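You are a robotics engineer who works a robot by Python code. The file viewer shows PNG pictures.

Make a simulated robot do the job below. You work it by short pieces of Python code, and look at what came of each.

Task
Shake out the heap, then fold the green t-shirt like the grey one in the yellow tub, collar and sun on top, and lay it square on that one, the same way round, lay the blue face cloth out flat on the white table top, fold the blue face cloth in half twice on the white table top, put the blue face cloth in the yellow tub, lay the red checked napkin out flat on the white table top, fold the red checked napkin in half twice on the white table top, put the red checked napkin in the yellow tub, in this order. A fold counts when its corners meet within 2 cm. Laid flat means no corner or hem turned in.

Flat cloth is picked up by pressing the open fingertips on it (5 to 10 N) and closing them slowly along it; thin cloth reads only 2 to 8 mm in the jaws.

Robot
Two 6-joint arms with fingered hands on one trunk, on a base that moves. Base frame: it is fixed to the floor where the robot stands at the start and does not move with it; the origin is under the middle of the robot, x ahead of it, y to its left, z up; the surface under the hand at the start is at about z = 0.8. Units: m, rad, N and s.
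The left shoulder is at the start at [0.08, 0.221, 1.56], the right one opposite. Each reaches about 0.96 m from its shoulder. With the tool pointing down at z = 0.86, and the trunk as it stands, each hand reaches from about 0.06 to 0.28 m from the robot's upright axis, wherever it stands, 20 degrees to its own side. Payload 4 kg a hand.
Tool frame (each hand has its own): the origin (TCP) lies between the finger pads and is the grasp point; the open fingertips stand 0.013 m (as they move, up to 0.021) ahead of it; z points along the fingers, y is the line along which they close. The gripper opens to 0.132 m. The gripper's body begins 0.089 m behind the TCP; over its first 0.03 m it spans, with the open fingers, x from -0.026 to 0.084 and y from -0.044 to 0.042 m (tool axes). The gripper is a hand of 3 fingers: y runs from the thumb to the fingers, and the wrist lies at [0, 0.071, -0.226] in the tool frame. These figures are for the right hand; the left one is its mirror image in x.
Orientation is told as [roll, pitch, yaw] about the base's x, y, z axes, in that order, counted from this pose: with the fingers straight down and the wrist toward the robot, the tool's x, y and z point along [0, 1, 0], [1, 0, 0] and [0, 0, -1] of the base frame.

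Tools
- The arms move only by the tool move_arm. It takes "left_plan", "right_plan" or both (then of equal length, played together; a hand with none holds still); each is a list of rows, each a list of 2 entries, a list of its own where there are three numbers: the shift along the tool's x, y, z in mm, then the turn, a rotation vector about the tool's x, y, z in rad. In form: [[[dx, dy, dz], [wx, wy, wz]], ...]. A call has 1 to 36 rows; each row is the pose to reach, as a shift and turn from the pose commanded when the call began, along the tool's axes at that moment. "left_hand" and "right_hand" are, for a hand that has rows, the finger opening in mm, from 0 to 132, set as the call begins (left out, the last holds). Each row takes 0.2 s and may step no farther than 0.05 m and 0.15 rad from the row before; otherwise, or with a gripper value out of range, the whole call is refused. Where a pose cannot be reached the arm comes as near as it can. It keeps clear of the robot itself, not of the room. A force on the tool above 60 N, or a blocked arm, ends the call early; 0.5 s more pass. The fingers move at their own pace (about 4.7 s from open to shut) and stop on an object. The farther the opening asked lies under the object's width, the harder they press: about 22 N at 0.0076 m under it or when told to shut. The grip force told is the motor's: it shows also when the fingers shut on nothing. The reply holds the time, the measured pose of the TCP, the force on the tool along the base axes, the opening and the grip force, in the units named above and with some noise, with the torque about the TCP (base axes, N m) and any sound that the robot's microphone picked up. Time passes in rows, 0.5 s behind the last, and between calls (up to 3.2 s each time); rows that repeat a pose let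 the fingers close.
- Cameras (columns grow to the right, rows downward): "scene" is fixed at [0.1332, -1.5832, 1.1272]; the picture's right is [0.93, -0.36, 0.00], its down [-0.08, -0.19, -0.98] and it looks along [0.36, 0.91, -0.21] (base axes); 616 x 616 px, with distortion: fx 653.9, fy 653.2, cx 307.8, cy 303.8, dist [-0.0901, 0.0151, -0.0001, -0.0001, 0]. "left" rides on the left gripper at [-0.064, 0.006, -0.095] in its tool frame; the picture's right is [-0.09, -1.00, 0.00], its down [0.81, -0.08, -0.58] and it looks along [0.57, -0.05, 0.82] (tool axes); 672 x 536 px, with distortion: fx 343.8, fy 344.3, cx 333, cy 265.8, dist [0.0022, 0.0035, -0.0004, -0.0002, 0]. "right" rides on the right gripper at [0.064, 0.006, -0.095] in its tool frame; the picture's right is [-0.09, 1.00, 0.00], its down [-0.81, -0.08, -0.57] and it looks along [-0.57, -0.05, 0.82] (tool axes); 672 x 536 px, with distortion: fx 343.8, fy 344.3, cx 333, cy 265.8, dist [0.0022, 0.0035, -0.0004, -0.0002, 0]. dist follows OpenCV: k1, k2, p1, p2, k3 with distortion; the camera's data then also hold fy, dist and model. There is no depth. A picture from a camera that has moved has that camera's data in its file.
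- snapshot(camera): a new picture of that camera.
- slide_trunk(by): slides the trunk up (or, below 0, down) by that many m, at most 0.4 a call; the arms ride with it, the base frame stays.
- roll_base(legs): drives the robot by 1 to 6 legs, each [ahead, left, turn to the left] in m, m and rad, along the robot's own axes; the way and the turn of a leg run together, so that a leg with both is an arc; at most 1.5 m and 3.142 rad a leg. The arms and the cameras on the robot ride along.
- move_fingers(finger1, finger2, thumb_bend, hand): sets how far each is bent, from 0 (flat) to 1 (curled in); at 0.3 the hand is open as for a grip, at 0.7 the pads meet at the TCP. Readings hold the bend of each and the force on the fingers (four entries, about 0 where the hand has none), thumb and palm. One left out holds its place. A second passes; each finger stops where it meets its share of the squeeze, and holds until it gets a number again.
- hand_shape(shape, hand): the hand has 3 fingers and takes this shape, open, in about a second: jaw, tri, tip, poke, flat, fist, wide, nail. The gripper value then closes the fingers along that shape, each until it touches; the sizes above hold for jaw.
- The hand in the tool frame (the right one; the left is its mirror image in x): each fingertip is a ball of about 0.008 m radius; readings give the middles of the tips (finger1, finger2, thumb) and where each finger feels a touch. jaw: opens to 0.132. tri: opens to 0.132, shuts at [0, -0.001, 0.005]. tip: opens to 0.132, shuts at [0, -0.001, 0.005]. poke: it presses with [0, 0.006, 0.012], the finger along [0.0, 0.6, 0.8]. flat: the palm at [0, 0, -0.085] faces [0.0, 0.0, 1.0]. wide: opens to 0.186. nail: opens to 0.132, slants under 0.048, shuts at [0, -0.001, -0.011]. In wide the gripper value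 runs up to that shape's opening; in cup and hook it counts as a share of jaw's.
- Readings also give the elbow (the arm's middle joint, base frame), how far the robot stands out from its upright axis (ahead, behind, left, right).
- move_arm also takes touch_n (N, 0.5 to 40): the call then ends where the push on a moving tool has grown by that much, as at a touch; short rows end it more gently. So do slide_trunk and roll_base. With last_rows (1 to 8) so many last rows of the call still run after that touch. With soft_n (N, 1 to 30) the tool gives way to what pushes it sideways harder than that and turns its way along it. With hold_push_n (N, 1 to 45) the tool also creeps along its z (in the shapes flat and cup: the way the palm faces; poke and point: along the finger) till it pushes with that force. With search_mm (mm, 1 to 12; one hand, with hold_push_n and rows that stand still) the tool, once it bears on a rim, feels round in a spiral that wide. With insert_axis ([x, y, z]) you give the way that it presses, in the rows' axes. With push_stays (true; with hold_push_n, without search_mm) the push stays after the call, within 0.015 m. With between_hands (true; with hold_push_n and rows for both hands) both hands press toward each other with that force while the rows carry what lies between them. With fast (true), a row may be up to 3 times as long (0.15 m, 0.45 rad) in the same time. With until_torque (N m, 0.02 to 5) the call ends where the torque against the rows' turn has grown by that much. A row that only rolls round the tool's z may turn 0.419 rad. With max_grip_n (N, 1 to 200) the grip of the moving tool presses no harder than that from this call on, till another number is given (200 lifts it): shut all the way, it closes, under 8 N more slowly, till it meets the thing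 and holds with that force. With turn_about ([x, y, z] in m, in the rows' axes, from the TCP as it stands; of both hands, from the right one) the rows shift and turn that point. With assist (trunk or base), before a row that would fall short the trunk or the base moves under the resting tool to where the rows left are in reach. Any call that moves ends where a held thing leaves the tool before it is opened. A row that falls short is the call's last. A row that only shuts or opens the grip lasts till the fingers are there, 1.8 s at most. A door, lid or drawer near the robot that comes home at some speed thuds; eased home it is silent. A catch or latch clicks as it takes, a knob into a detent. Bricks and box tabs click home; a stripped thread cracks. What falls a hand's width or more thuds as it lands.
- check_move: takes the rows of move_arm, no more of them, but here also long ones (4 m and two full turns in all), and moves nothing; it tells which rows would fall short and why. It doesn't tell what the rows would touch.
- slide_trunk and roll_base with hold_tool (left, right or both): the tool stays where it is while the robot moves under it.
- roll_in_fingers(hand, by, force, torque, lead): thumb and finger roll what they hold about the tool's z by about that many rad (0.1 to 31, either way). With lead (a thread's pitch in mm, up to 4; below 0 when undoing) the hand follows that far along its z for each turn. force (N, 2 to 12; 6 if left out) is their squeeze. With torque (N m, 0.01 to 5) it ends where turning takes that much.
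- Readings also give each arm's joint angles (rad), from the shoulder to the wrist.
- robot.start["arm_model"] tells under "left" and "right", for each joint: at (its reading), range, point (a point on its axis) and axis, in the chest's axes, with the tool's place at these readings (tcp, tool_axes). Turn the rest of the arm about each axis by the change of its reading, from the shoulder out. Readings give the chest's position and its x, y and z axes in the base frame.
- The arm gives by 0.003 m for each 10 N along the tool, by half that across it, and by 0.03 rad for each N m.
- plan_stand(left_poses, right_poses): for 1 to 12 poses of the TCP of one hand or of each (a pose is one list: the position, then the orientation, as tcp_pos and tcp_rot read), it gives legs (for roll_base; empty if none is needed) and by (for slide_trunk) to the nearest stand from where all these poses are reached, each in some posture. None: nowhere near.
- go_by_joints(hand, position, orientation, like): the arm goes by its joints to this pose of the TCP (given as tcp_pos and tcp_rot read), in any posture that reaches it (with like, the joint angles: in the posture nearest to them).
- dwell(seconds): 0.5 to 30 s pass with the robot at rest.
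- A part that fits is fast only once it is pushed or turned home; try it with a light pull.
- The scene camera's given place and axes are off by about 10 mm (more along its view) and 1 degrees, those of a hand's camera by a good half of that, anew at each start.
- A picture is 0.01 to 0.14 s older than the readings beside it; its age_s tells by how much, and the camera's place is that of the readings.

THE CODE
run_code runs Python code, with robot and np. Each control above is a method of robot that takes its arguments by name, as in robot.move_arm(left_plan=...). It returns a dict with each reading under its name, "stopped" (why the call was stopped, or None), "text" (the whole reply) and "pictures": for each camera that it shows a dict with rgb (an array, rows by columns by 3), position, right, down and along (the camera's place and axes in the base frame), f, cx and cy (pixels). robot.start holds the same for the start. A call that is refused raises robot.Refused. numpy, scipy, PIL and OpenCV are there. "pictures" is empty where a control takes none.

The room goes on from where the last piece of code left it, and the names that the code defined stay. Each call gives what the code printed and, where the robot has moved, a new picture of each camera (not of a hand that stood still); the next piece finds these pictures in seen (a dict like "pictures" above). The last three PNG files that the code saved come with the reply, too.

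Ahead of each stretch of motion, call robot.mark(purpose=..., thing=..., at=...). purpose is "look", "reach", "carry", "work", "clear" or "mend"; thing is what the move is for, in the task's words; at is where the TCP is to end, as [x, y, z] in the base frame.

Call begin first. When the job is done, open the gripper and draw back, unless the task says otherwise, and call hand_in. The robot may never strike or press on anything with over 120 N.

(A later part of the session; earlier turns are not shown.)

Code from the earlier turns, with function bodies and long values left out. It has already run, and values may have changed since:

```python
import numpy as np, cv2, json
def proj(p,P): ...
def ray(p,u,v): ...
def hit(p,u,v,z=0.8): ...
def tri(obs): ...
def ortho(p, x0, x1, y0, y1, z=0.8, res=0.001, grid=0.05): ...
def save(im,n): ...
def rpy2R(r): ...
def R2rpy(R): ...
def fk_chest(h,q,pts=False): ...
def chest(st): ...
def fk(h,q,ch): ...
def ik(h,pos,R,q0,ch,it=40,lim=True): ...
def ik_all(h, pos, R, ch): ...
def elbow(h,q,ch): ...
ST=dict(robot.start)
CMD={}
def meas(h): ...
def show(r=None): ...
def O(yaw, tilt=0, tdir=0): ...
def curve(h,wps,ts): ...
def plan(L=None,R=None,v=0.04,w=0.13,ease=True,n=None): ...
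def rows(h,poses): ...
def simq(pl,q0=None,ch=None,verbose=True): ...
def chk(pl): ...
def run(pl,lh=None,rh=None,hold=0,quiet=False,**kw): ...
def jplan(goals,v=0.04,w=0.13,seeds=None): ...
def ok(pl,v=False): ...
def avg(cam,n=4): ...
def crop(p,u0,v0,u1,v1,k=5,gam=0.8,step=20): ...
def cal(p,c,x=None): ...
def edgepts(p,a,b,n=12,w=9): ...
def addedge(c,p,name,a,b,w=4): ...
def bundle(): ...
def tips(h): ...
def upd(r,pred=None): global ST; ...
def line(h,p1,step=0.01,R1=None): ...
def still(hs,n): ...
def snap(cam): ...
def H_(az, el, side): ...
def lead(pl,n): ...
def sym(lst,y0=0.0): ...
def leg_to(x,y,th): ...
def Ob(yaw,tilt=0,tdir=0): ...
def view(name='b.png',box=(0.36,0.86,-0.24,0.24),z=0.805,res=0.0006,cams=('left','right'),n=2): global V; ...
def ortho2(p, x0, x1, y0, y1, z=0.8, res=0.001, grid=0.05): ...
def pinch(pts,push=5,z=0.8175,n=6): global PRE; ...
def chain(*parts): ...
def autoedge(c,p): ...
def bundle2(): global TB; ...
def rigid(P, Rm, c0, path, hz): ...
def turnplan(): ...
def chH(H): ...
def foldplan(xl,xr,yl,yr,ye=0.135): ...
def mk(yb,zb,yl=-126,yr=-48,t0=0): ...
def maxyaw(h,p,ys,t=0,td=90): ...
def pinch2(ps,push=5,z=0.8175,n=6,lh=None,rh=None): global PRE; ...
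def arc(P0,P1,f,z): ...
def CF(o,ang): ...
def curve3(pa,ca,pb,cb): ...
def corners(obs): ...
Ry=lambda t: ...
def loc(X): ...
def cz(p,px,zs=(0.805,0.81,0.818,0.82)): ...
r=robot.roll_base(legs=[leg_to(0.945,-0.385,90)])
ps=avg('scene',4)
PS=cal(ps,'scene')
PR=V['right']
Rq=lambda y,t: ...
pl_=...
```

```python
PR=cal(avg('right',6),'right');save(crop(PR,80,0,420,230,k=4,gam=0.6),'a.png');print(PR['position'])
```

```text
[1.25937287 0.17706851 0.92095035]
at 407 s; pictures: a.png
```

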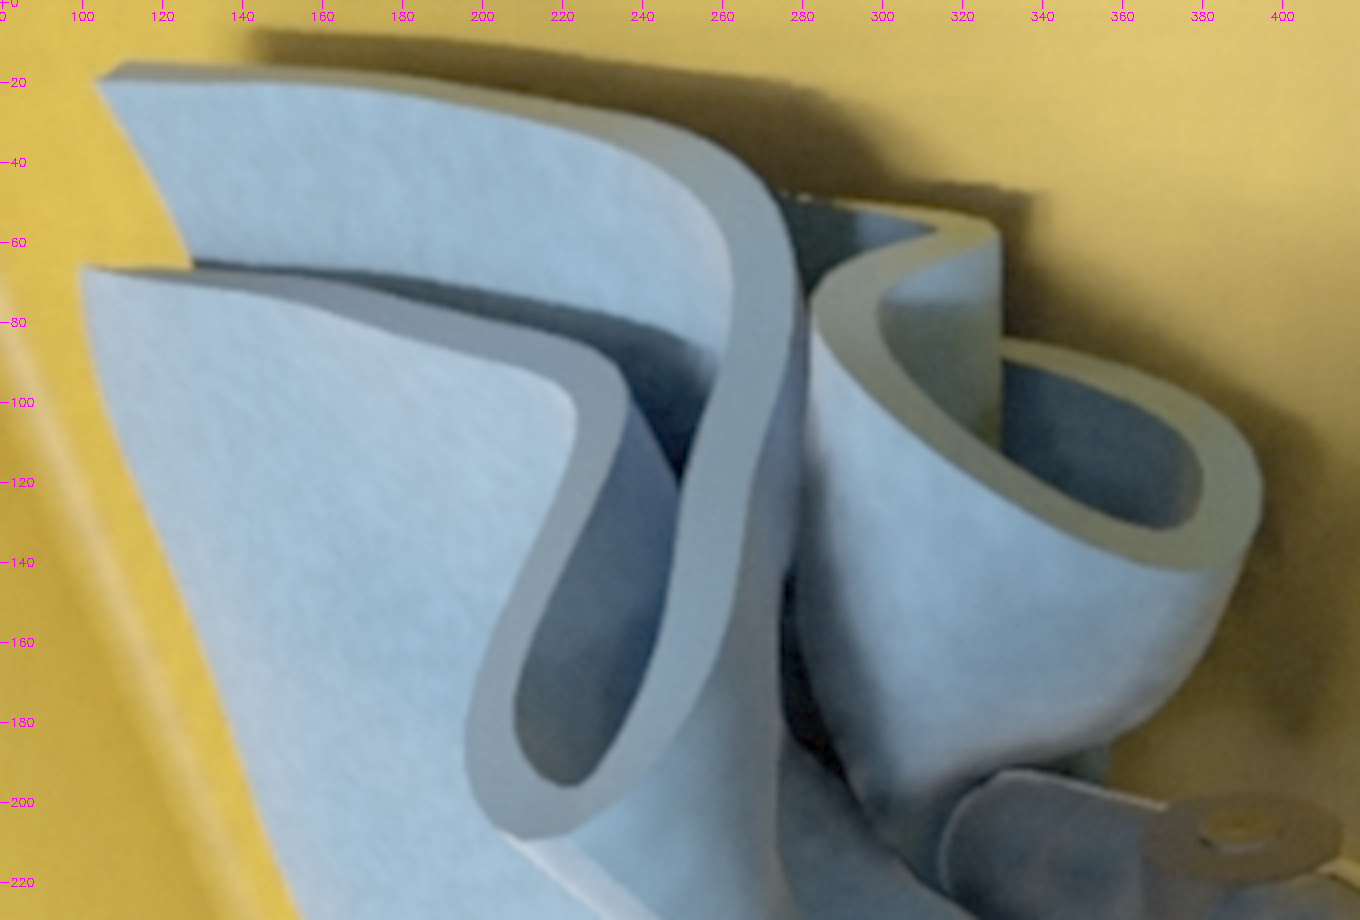

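```python
pl_=plan(R=[([1.184,0.22,0.846],Rq(-84,28)),([1.18,0.198,0.848],Rq(-84,26))],v=0.008,w=0.08)
if ok(pl_,True):
    run(pl_,touch_n=5);print(ST['right_fingertips'])
    view(box=(1.0,1.32,0.08,0.42),z=0.815,res=0.0005,cams=('right',))
    save(crop(V['right'],80,0,420,230,k=4,gam=0.6),'a.png')
```

```text
right 7 rows err 0.0001 0.000 elbow z 1.01 jump 0.03 qmin [ 0.09 -0.09  0.    1.66  0.33 -0.58  2.7 ] qmax [ 0.1  -0.02  0.    1.78  0.41 -0.49  2.79]
t 408.9 stopped: None base [0.9447, -0.3875, 1.57] H 1.3902
  left [0.7829, 0.2558, 0.93] [-1.000e-01 -2.000e-01 -1.548e+02] F [0.2, 0.0, 0.1] gap 0.0211 gf 0.0 [0.0, 0.0, 0.1, 0.0, 0.0, 0.0] q [ 0.01  0.46  0.    1.48  0.62 -1.59  2.13]
  right [1.1803, 0.1989, 0.8472] [ -0.2  26.2 -84.1] F [0.6, -0.8, -0.5] gap 0.0002 gf 21.9 [0.0, 0.1, 0.0, 0.0, 0.0, 0.1] q [ 0.09 -0.1   0.    1.8   0.34 -0.58  2.77]
[[0.0114, 0.0073, 0.0059], [-0.0131, 0.0059, 0.0057], [0.0, -0.0132, 0.0052]]
at 409 s; pictures: scene, right, b.png, a.png
```

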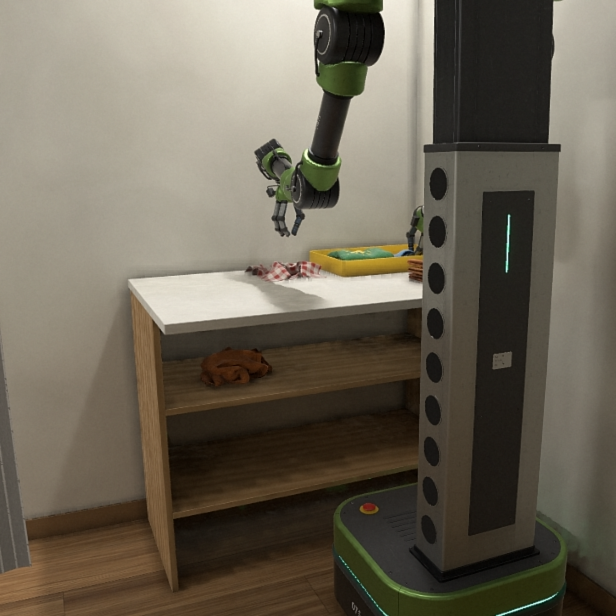

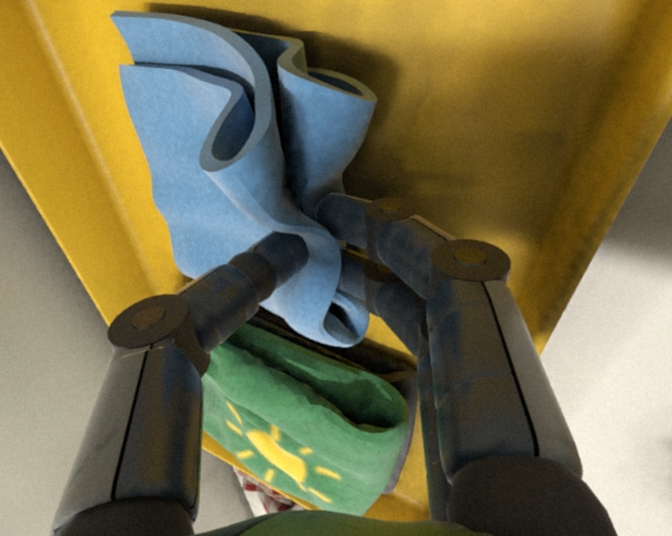

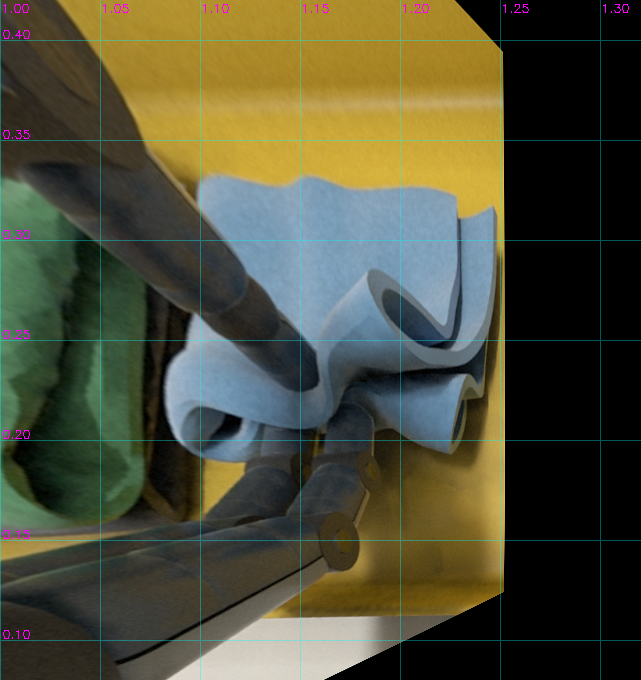

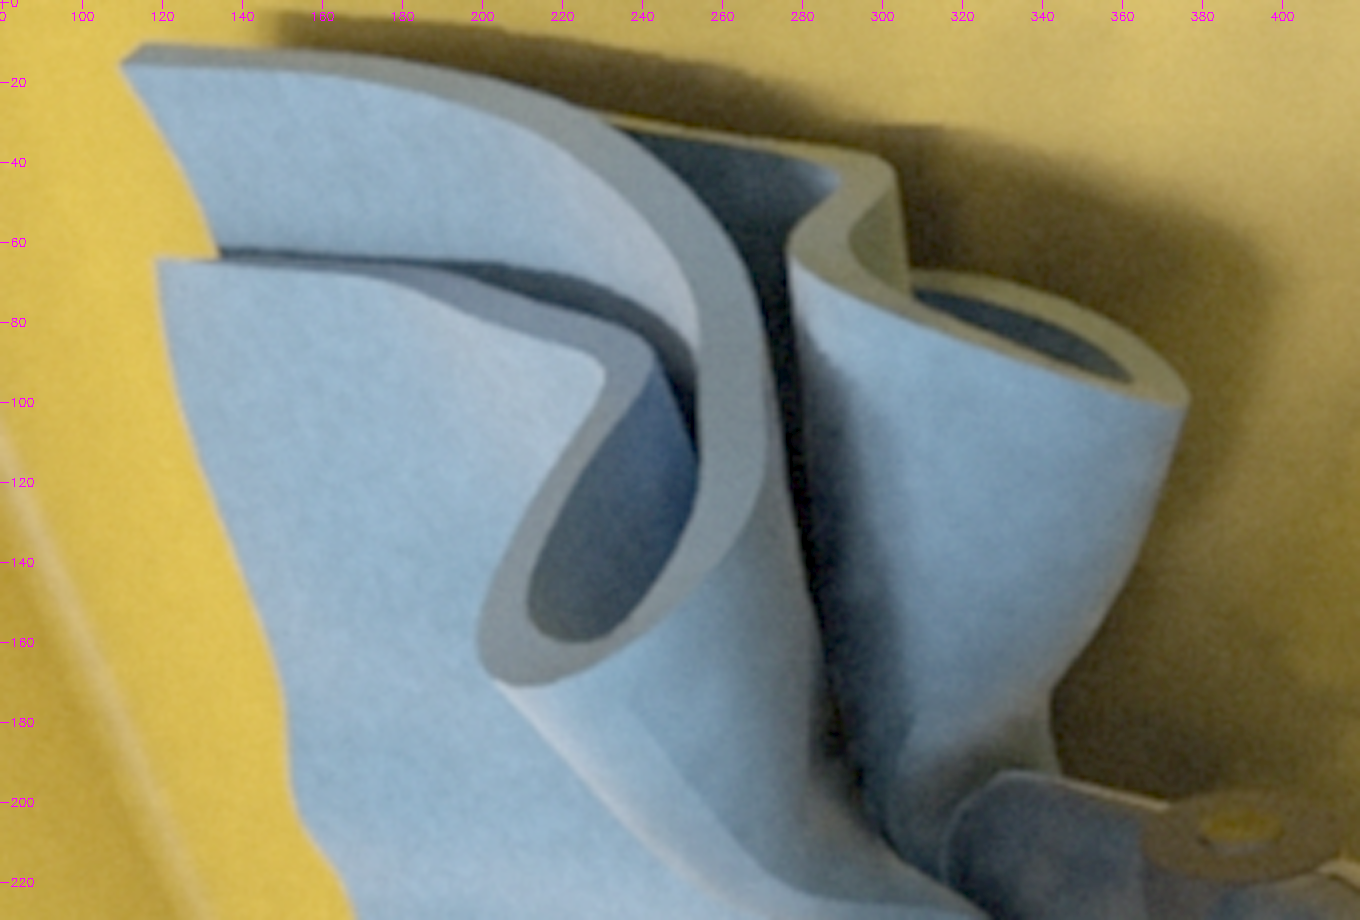

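```python
a=lambda: plan(R=[([1.18,0.201,0.851],Rq(-83,19))],n=4,ease=False)
b=lambda: plan(R=[([1.182,0.18,0.862],Rq(-80,10)),([1.183,0.165,0.88],Rq(-74,4)),([1.185,0.20,0.93],Rq(-66,0))],v=0.015,w=0.1)
pl_=chain(a,b)
if ok(pl_,True):
    robot.mark(purpose='clear',thing='blue face cloth',at=[1.185,0.20,0.93])
    run(pl_,rh=26)
    view(box=(1.0,1.32,0.08,0.42),z=0.815,res=0.0005,cams=('right',))
    save(crop(V['right'],80,0,420,260,k=4,gam=0.6),'a.png')
```

```text
right 14 rows err 0.0002 0.000 elbow z 1.01 jump 0.13 qmin [ 0.08 -0.07  0.    1.77  0.25 -1.42  2.67] qmax [ 0.11  0.24  0.    1.87  0.33 -0.62  2.85]
t 412.1 stopped: None base [0.9447, -0.3875, 1.57] H 1.3902
  left [0.783, 0.256, 0.9299] [-1.000e-01 -2.000e-01 -1.548e+02] F [0.1, -0.1, 0.2] gap 0.0211 gf 0.1 [0.0, 0.0, 0.0, 0.0, 0.0, 0.0] q [ 0.01  0.46  0.    1.48  0.62 -1.59  2.13]
  right [1.185, 0.1995, 0.9293] [ -0.1  -0.4 -65.9] F [-0.1, -1.3, 0.3] gap 0.0279 gf 0.2 [0.1, 0.0, 0.0, 0.0, 0.0, 0.1] q [ 0.11  0.23  0.    1.81  0.33 -1.43  2.67]
at 412 s; pictures: scene, right, b.png, a.png
```

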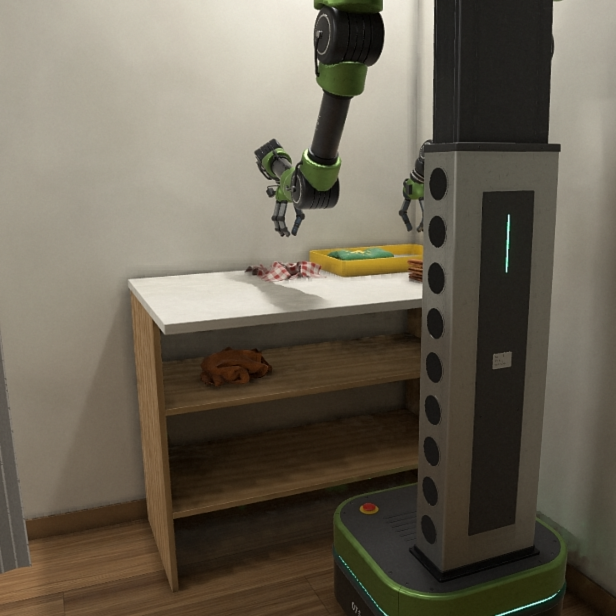

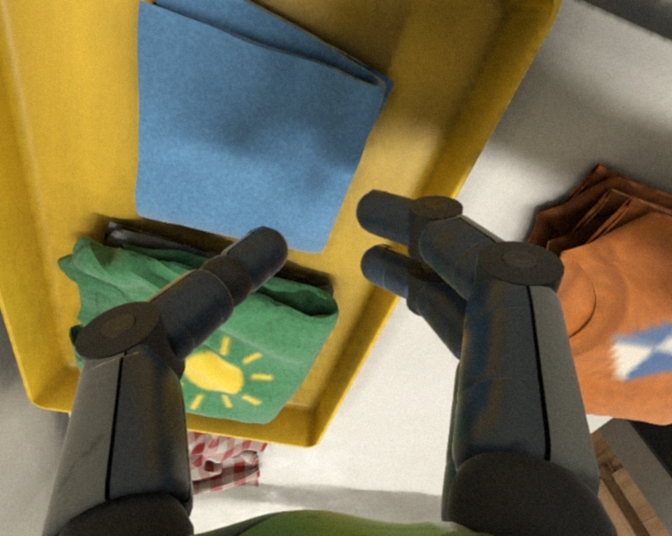

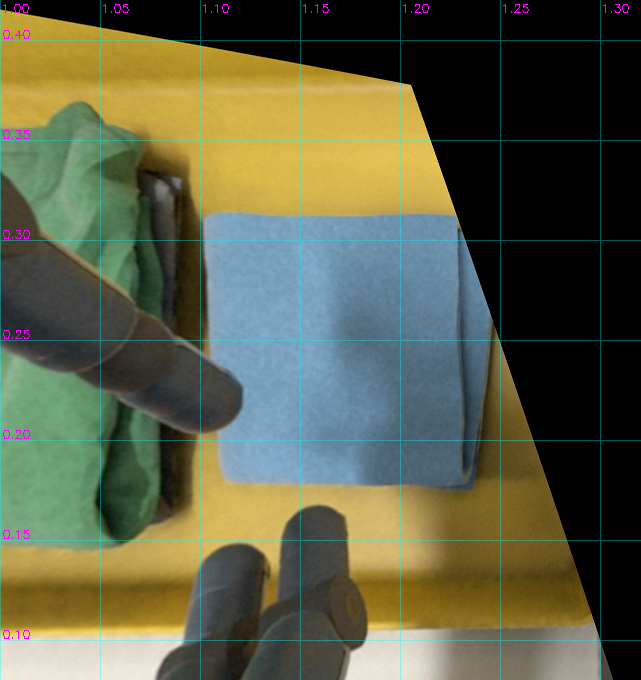

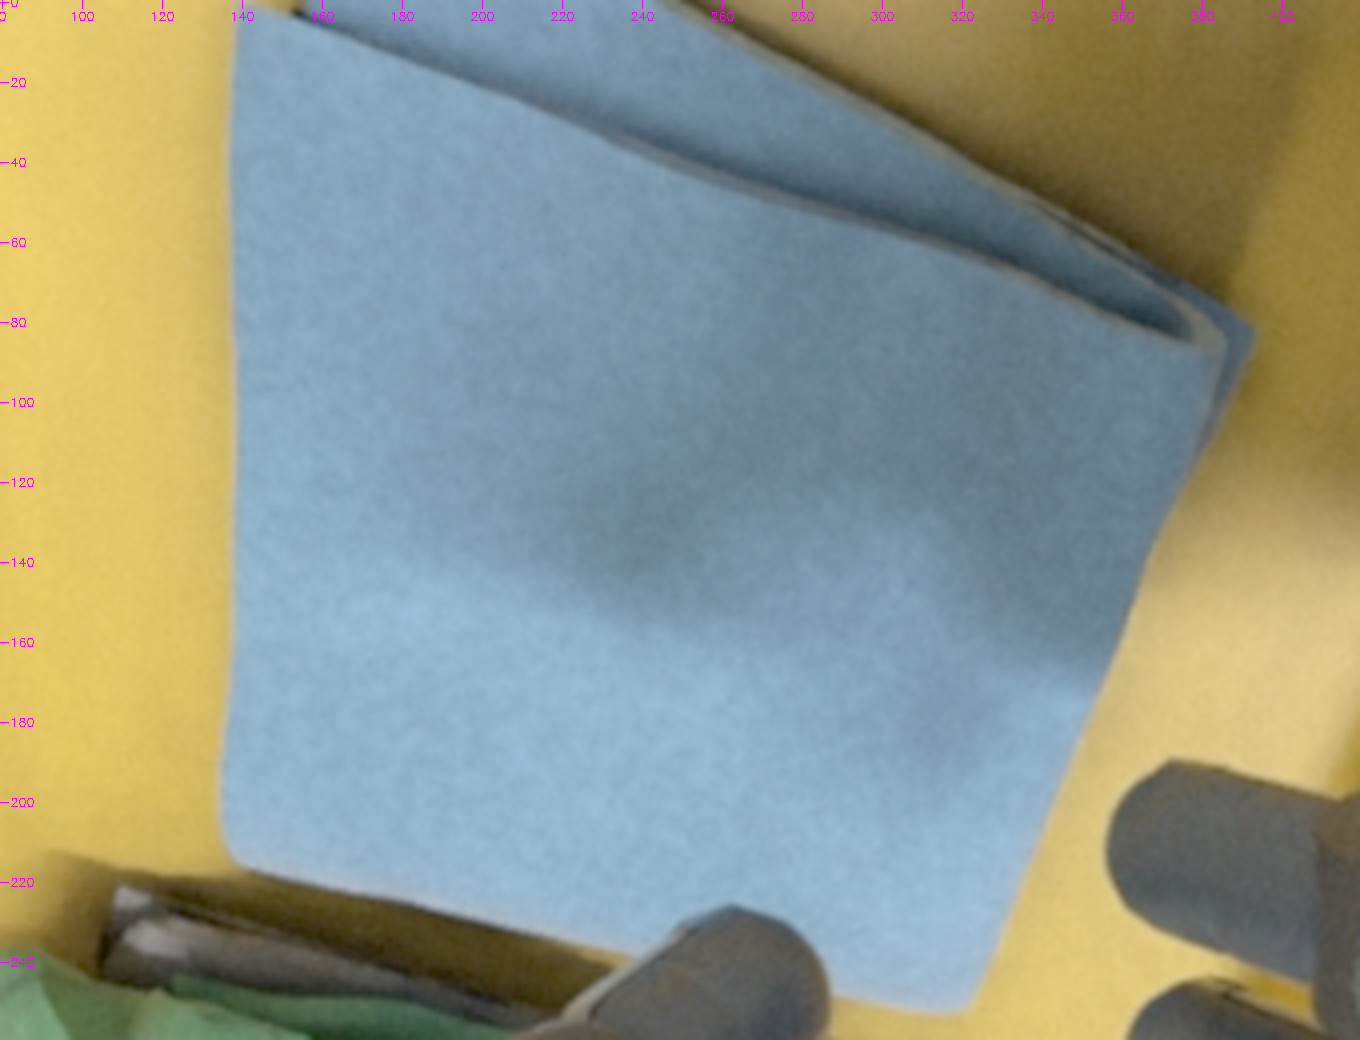

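```python
robot.mark(purpose='look',thing='blue face cloth, corners in the tub',at=[1.205,0.285,0.915])
pl_=plan(R=[([1.205,0.283,0.915],O(-52))],v=0.025)
if ok(pl_,True):
    run(pl_)
    PR=cal(avg('right',6),'right');c=proj(PR,np.array([1.238,0.305,0.82])).astype(int);print(c,PR['position'])
    save(crop(PR,max(0,c[0]-70),max(0,c[1]-60),c[0]+70,max(0,c[1]-60)+120,k=8,gam=0.6,step=10),'a.png')
```

```text
right 6 rows err 0.0001 0.000 elbow z 1.04 jump 0.09 qmin [ 0.11  0.26  0.    1.39  0.35 -1.42  2.36] qmax [ 0.15  0.48  0.    1.76  0.5  -1.38  2.64]
t 413.8 stopped: None base [0.9447, -0.3875, 1.57] H 1.3902
  left [0.7832, 0.256, 0.93] [-1.000e-01 -2.000e-01 -1.548e+02] F [0.1, 0.1, 0.2] gap 0.0211 gf 0.1 [0.0, 0.1, 0.1, 0.0, 0.0, 0.1] q [ 0.01  0.46  0.    1.48  0.62 -1.59  2.13]
  right [1.2055, 0.283, 0.9158] [ -0.1   0.3 -52. ] F [-0.8, -0.8, 0.2] gap 0.0279 gf 0.0 [0.1, 0.0, 0.1, 0.0, 0.1, 0.0] q [ 0.16  0.46  0.    1.42  0.5  -1.39  2.36]
[324  88] [1.26464524 0.31588175 1.02242277]
at 414 s; pictures: scene, right, a.png
```

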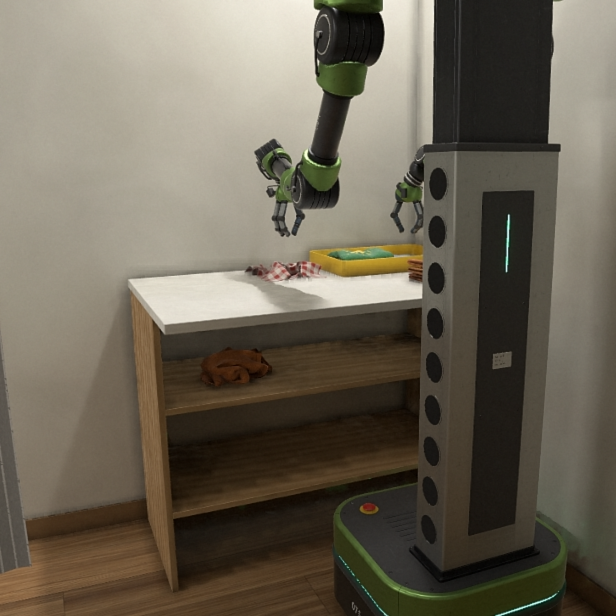

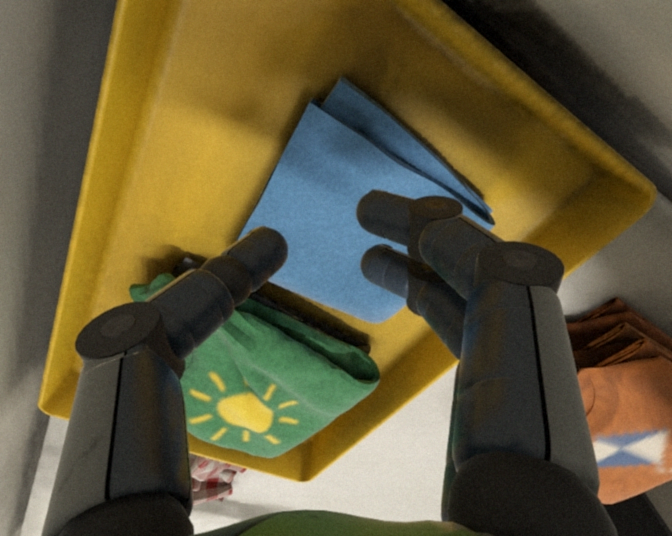

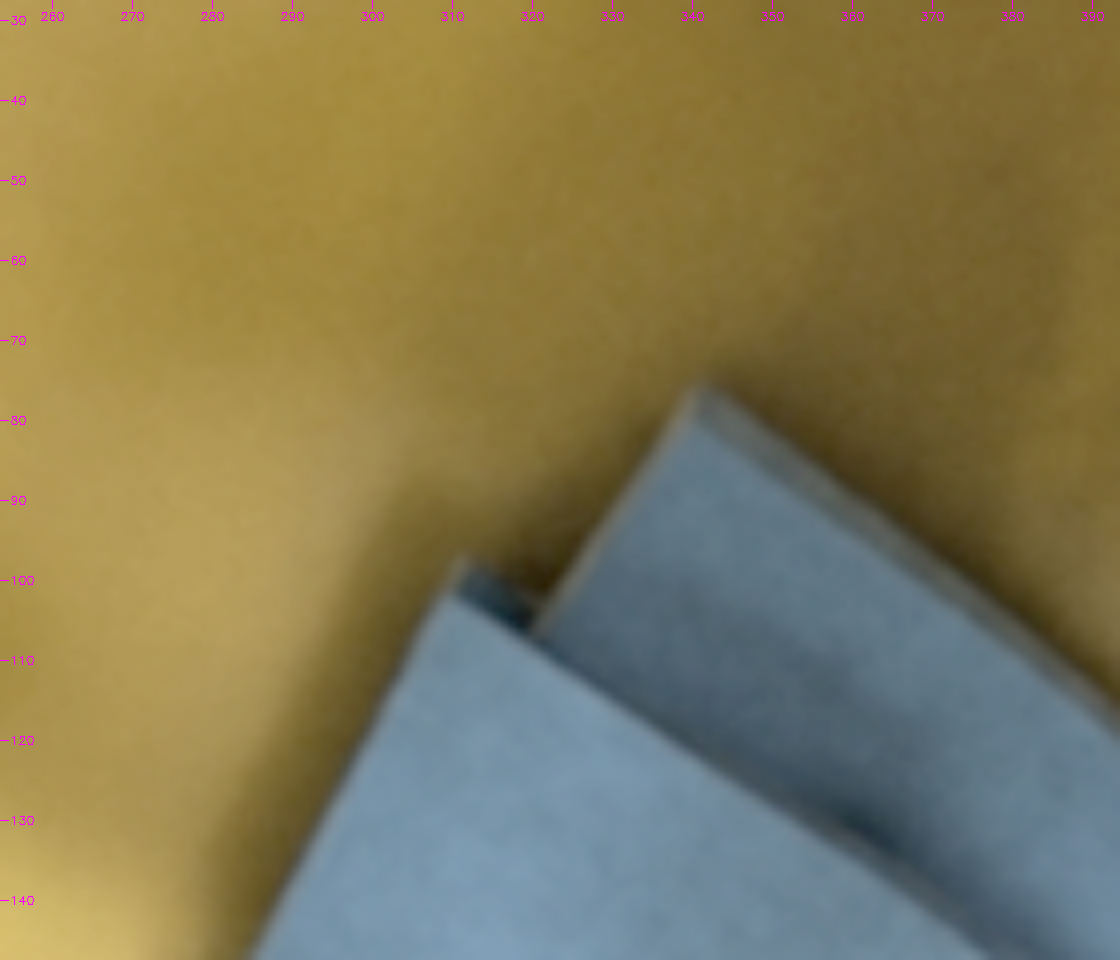

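```python
for z4,z3 in[(0.824,0.820),(0.82,0.818),(0.828,0.822)]:
    X=np.array([hit(PR,311.5,98,0.809),hit(PR,341,77.5,z3),hit(PR,309.5,101,z4)]);print(X.round(4),(np.linalg.norm(X[:,None,:2]-X[None,:,:2],axis=2)*1000).round(1))
V0=V['right']
print(tri([(PR,309.5,101),(V0,138.5,0)]))
view(box=(1.0,1.32,0.08,0.42),z=0.82,res=0.0004,cams=('right',),n=4)
```

```text
[[1.2287 0.3081 0.809 ]
 [1.2472 0.3005 0.82  ]
 [1.2295 0.3088 0.824 ]] [[ 0.  19.9  1. ]
 [19.9  0.  19.6]
 [ 1.  19.6  0. ]]
[[1.2287 0.3081 0.809 ]
 [1.247  0.3003 0.818 ]
 [1.2288 0.3086 0.82  ]] [[ 0.  19.8  0.6]
 [19.8  0.  20.1]
 [ 0.6 20.1  0. ]]
[[1.2287 0.3081 0.809 ]
 [1.2473 0.3006 0.822 ]
 [1.2302 0.3089 0.828 ]] [[ 0.  20.   1.7]
 [20.   0.  19.1]
 [ 1.7 19.1  0. ]]
(array([1.22908362, 0.30882743, 0.82378544]), [array([-0.4,  0.5]), array([ 0.2, -0.8])])
at 414 s; pictures: b.png
```

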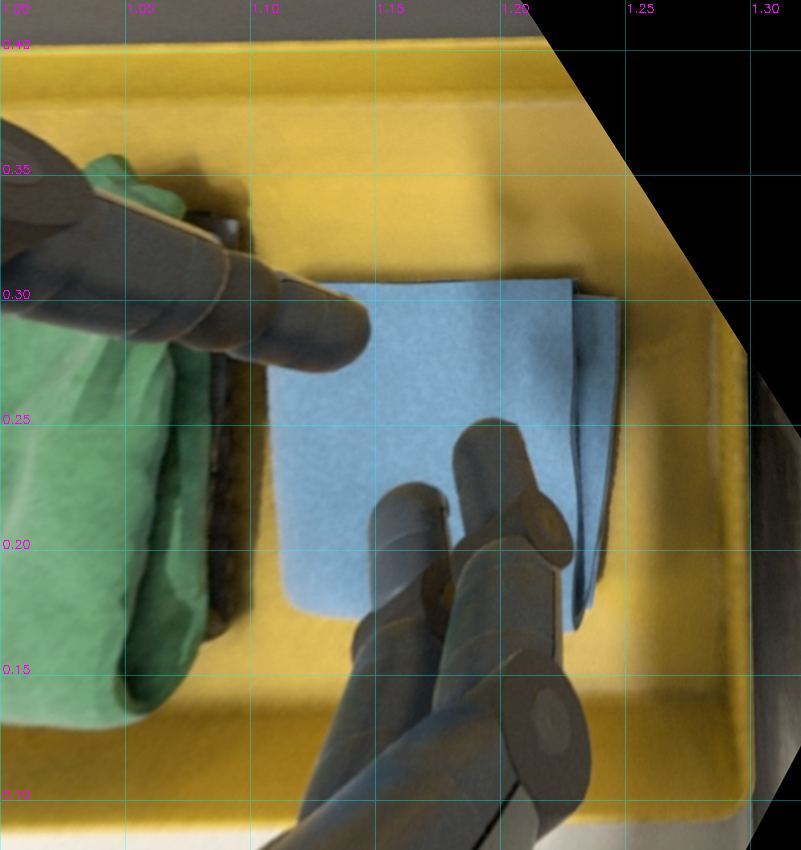

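```python
PR=V['right']
save(crop(PR,300,60,520,240,k=5,gam=0.6),'a.png')
for d,X in curve3(V0,[(255,3),(280,17),(310,35),(340,52),(365,68)],PR,[(341,77),(370,98),(400,121),(430,147),(460,176),(485,205)]): print(round(d,1),X.round(4))
for d,X in curve3(V0,[(160,6),(200,22),(240,37),(280,52),(320,63)],PR,[(309,101),(340,121),(370,139),(400,159),(430,178),(460,199)]): print('outer',round(d,1),X.round(4))
print('tub rim corner',tri([(PR,655,190),(V0,560,-3)]))
```

```text
0.1 [1.2455 0.2593 0.801 ]
1.1 [1.2439 0.2452 0.8   ]
2.9 [1.2413 0.2271 0.8005]
1.3 [1.2419 0.2109 0.862 ]
1.6 [1.2384 0.1959 0.839 ]
outer 0.1 [1.2299 0.2982 0.826 ]
outer 0.1 [1.2288 0.2822 0.816 ]
outer 0.1 [1.2284 0.2628 0.809 ]
outer 0.1 [1.2286 0.2406 0.808 ]
outer 0.1 [1.2324 0.2177 0.8275]
tub rim corner (array([1.29491129, 0.12108888, 0.83692679]), [array([-4.5,  2.5]), array([ 4.1, -5.6])])
at 414 s; pictures: a.png
```

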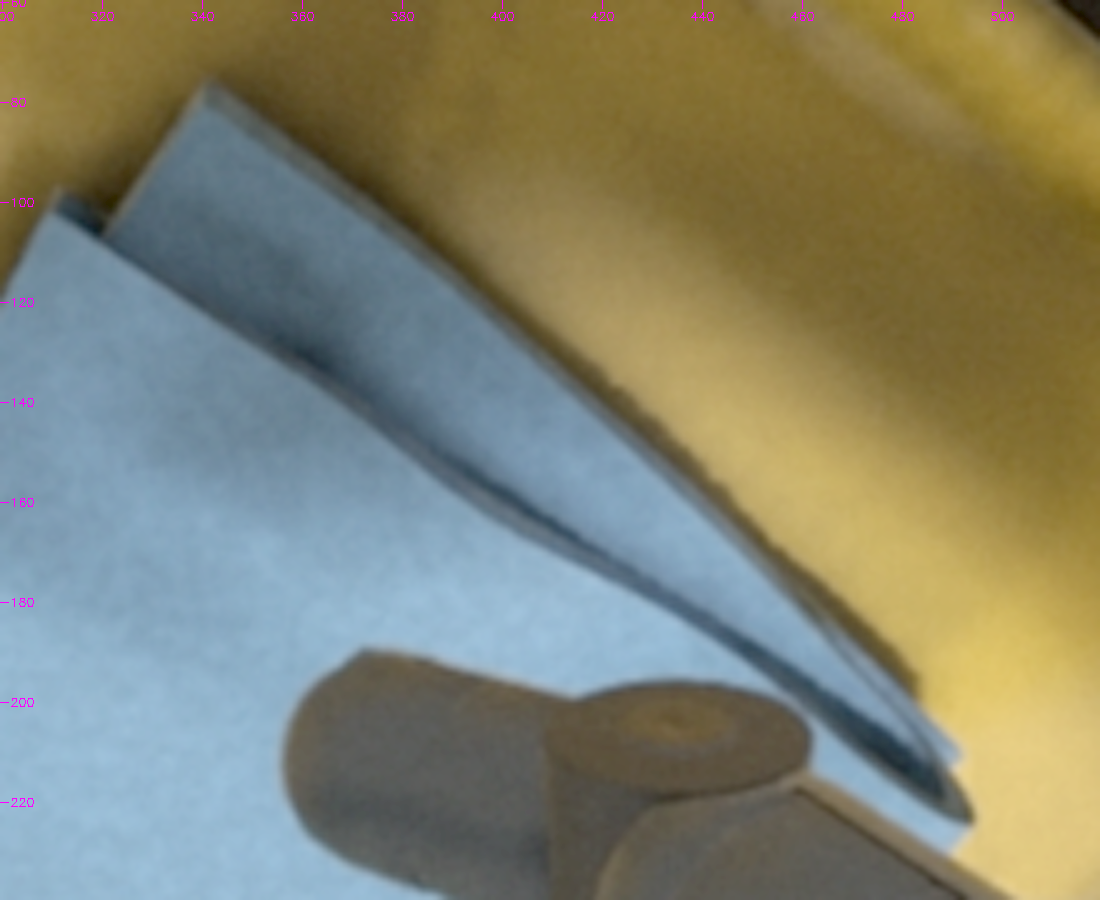

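```python
robot.mark(purpose='mend',thing='blue face cloth, even up the corners',at=[1.24,0.28,0.825])
Rp=O(-12,20,-12)
pl_=plan(R=[([1.232,0.283,0.868],Rp)],v=0.02)
if ok(pl_,True):
    run(pl_,quiet=True)
    r=robot.move_fingers(finger1=0.62,finger2=0.62,thumb_bend=1.0,hand='right');upd(r);show()
    T=np.array(ST['right_fingertips']);print(T,CMD['right'][0]+T@CMD['right'][1].T,ST['right_bend'],ST['stands out'])
    view(box=(1.1,1.32,0.15,0.40),z=0.817,res=0.0004,cams=('right',),n=4)
```

```text
right 8 rows err 0.0001 0.001 elbow z 1.08 jump 0.10 qmin [ 0.09  0.49  0.    1.02  0.35 -1.61  1.71] qmax [ 0.15  0.64  0.    1.37  0.5  -1.4   2.31]
t 417.2 stopped: None base [0.9447, -0.3875, 1.57] H 1.3902
  left [0.783, 0.256, 0.93] [-1.000e-01 -2.000e-01 -1.548e+02] F [0.5, 0.2, 0.0] gap 0.0211 gf 0.0 [0.1, 0.0, 0.0, 0.0, 0.0, 0.0] q [ 0.01  0.46  0.    1.48  0.62 -1.6   2.13]
  right [1.2321, 0.2835, 0.8676] [ -0.1 -20.2 -11.8] F [-0.6, -1.5, 0.7] gap 0.0162 gf 0.1 [0.0, 0.0, 0.0, 0.0, 0.0, 0.1] q [ 0.09  0.62  0.    1.05  0.34 -1.63  1.71]
[[ 0.0119  0.0208  0.0053]
 [-0.0116  0.0213  0.0048]
 [ 0.0005  0.0246 -0.0238]] [[1.25543833 0.29076931 0.86979534]
 [1.25090585 0.26770991 0.87048146]
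 [1.24675344 0.28099738 0.89843608]] [0.62, 0.62, 0.99] [0.77, 0.29, 0.29, 0.34]
at 417 s; pictures: scene, right, b.png
```

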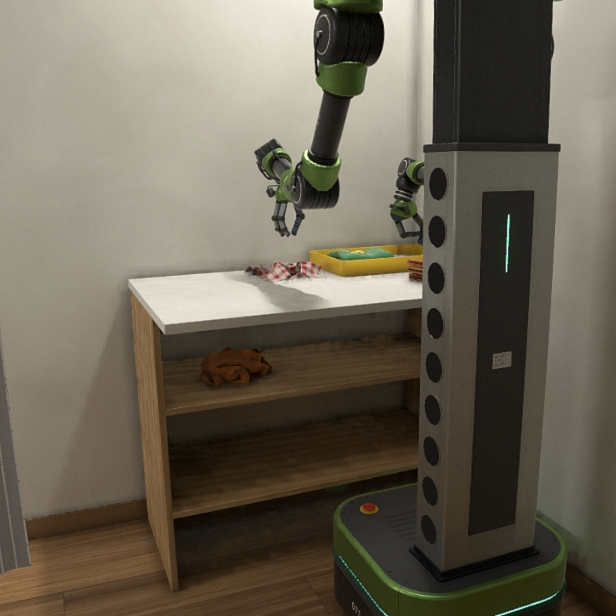

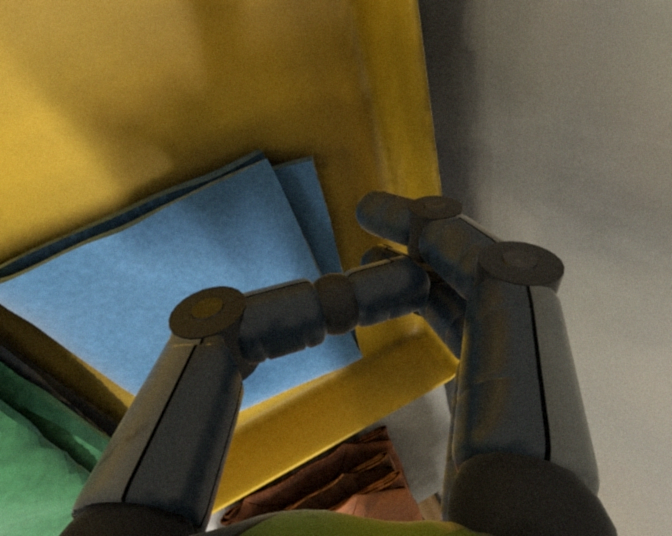

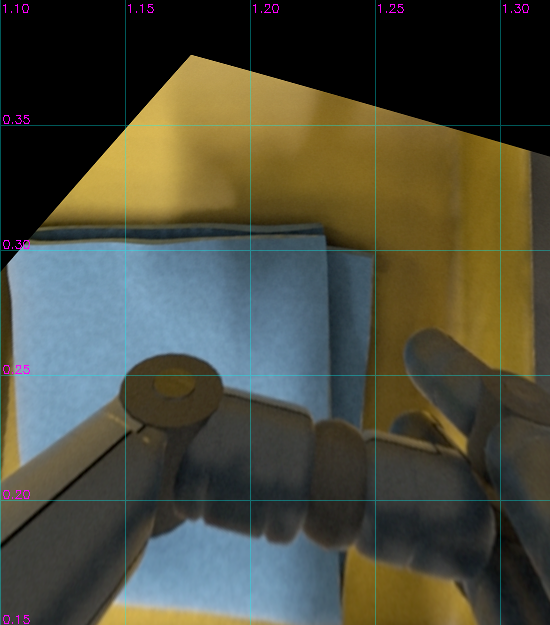

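```python
P2=V['right'];Tp,Rp_=CMD['right']
def onplane(p,u,v,x):
    d=ray(p,u,v);o=Rp_.T@(p['position']-Tp);dd=Rp_.T@d;t=(x-o[0])/dd[0];return o+t*dd
for n_,u,v,x in[('pip',207,311,0.012),('dip',335,302,0.0),('pip0',225,345,0),('fpip',520,262,0.024),('fdip',436,206,0.021)]:
    q=onplane(P2,u,v,x);print(n_,q.round(4),(Rp_@q).round(4))
save(crop(P2,230,130,370,250,k=8,gam=0.6,step=10),'a.png')
print(tri([(PR,341,78),(P2,312.5,159)]),tri([(PR,309.5,101),(P2,268,160)]),tri([(PR,311.5,98),(P2,264,152)]))
```

```text
pip [ 0.012  -0.0267 -0.0434] [-0.0367  0.02    0.0315]
dip [ 0.      0.0041 -0.0297] [-0.0062  0.0014  0.0293]
pip0 [ 0.     -0.0254 -0.0438] [-0.0381  0.0081  0.0323]
fpip [ 0.024   0.0439 -0.0493] [0.0286 0.0186 0.0614]
fdip [ 0.021   0.0357 -0.0149] [0.032  0.0148 0.0263]
(array([1.24746629, 0.30074428, 0.8265115 ]), [array([0. , 0.2]), array([ 0.1, -0.3])]) (array([1.22968659, 0.30857657, 0.82743968]), [array([0.1, 1. ]), array([ 0.4, -1.2])]) (array([1.22992197, 0.30833939, 0.81586185]), [array([-0. , -0.1]), array([-0.1,  0. ])])
at 417 s; pictures: a.png
```

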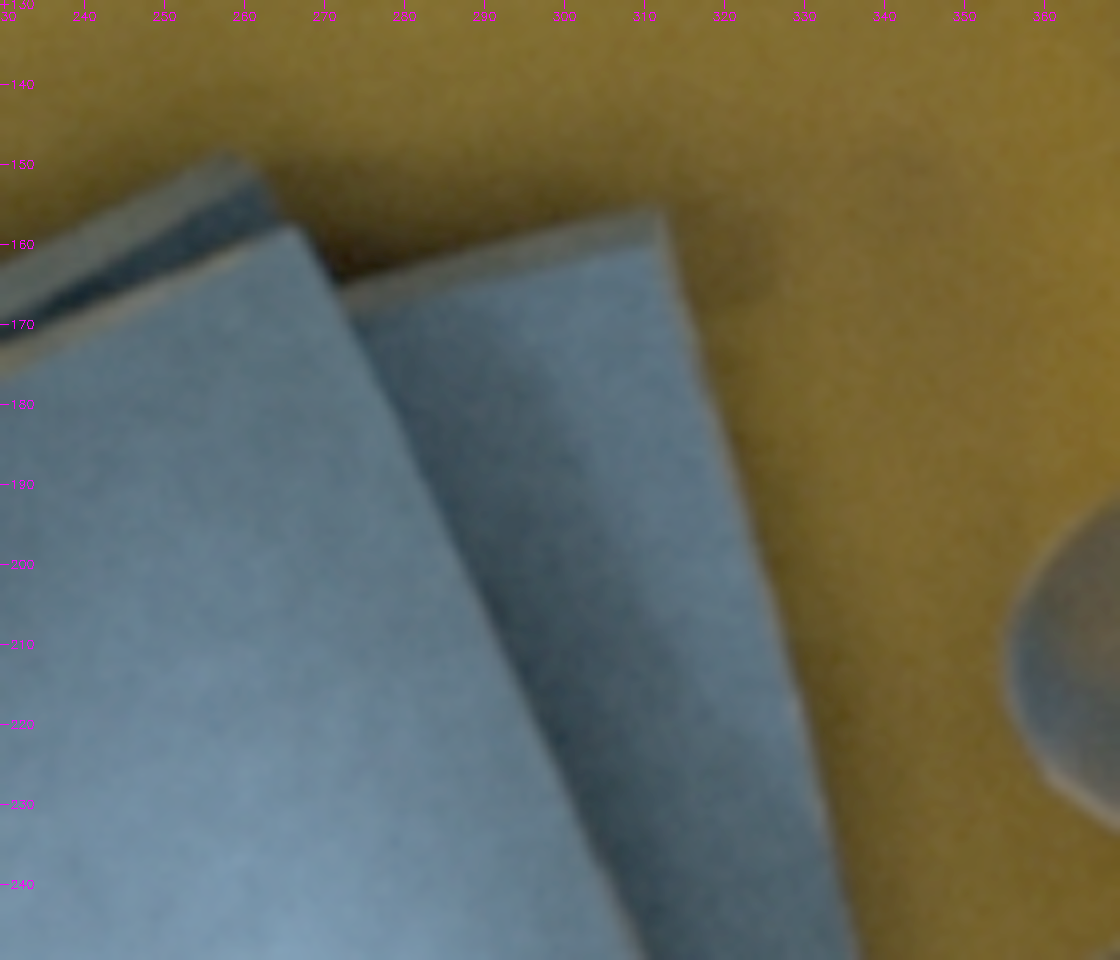

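```python
pl_=plan(R=[([1.239,0.282,0.84],None),([1.239,0.282,0.8185],None)],v=0.012)
r=run(pl_,touch_n=4,quiet=True);print(r['stopped'],ST['right_bend'])
pA=cal(avg('right',4),'right')
if not r['stopped']:
    r=run(plan(R=[([1.2225,0.2835,0.8185],None)],n=5,ease=False),touch_n=4)
pB=cal(avg('right',4),'right')
save(np.hstack([crop(pA,200,130,420,330,k=4,gam=0.6),crop(pB,200,130,420,330,k=4,gam=0.6)]),'a.png')
```

```text
None [0.62, 0.62, 1.0]
t 421.4 stopped: None base [0.9447, -0.3875, 1.57] H 1.3902
  left [0.783, 0.256, 0.93] [-1.000e-01 -2.000e-01 -1.548e+02] F [0.1, 0.1, 0.1] gap 0.0211 gf 0.0 [0.0, 0.2, 0.0, 0.1, 0.1, 0.1] q [ 0.01  0.46  0.    1.48  0.62 -1.6   2.13]
  right [1.2225, 0.2833, 0.8192] [ -0.1 -20.2 -11.8] F [-0.2, -1.5, 0.9] gap 0.0178 gf 0.0 [0.0, 0.0, 0.0, 0.0, 0.0, 0.0] q [ 0.08  0.64  0.    0.89  0.34 -1.48  1.68]
at 421 s; pictures: scene, right, a.png
```

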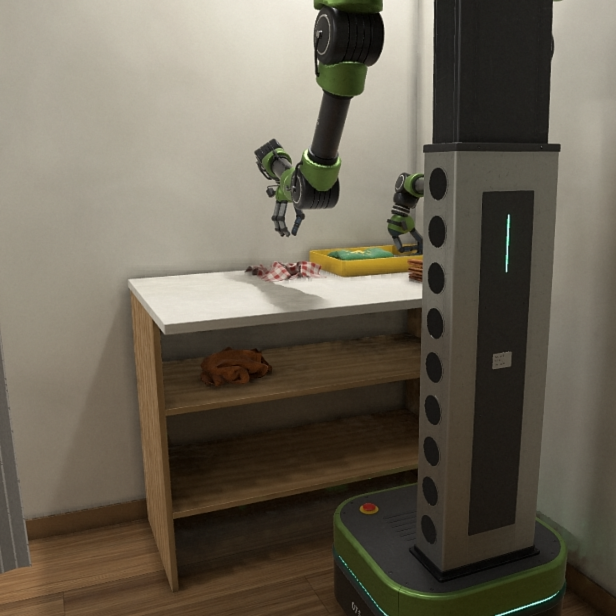

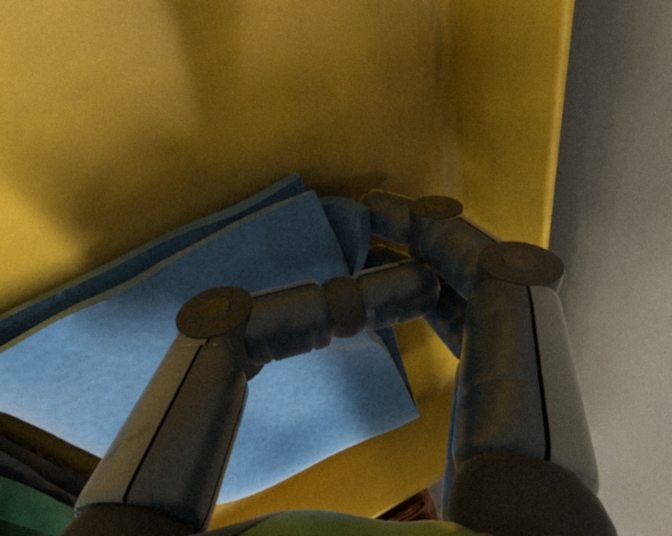

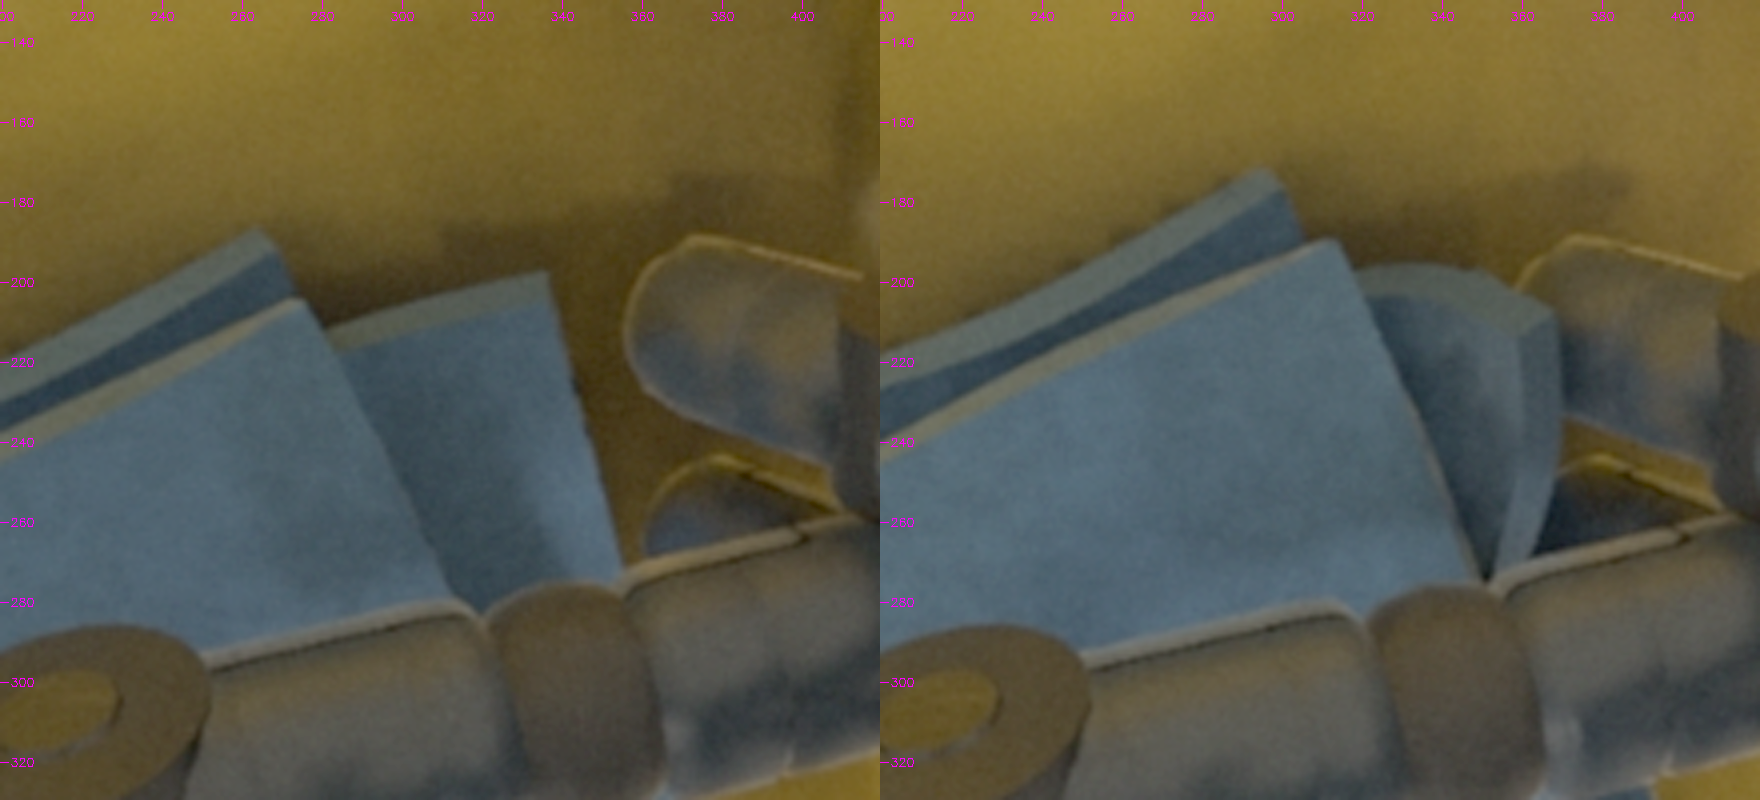

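```python
r=run(plan(R=[([1.236,0.283,0.821],None),([1.236,0.283,0.84],None)],v=0.01),touch_n=4)
pC=cal(avg('right',6),'right')
save(crop(pC,200,130,420,330,k=5,gam=0.6,step=10),'a.png')
for p,px in[(pA,[(265,190),(336,201),(275,204)])]: 
    for a,b in zip(px,[(311.5,98),(341,78),(309.5,101)]): print(tri([(p,*a),(PR,*b)]))
```

```text
t 423.2 stopped: None base [0.9447, -0.3875, 1.57] H 1.3902
  left [0.783, 0.2559, 0.93] [-1.000e-01 -2.000e-01 -1.548e+02] F [0.2, 0.0, 0.0] gap 0.0211 gf 0.0 [0.1, 0.0, 0.0, 0.0, 0.0, 0.0] q [ 0.01  0.46  0.    1.48  0.62 -1.6   2.13]
  right [1.2358, 0.2832, 0.8395] [ -0.1 -20.2 -11.8] F [-0.3, -1.5, 0.4] gap 0.0178 gf 0.0 [0.0, 0.0, 0.0, 0.1, 0.1, 0.0] q [ 0.1   0.63  0.    0.96  0.34 -1.55  1.68]
(array([1.22879576, 0.30806772, 0.80953504]), [array([ 0.1, -0.1]), array([-0. ,  0.1])])
(array([1.24748598, 0.30074026, 0.82411808]), [array([-0.3,  0.5]), array([-0. , -0.4])])
(array([1.22940005, 0.30873527, 0.82425271]), [array([ 0.2, -0.3]), array([-0. ,  0.2])])
at 423 s; pictures: scene, right, a.png
```

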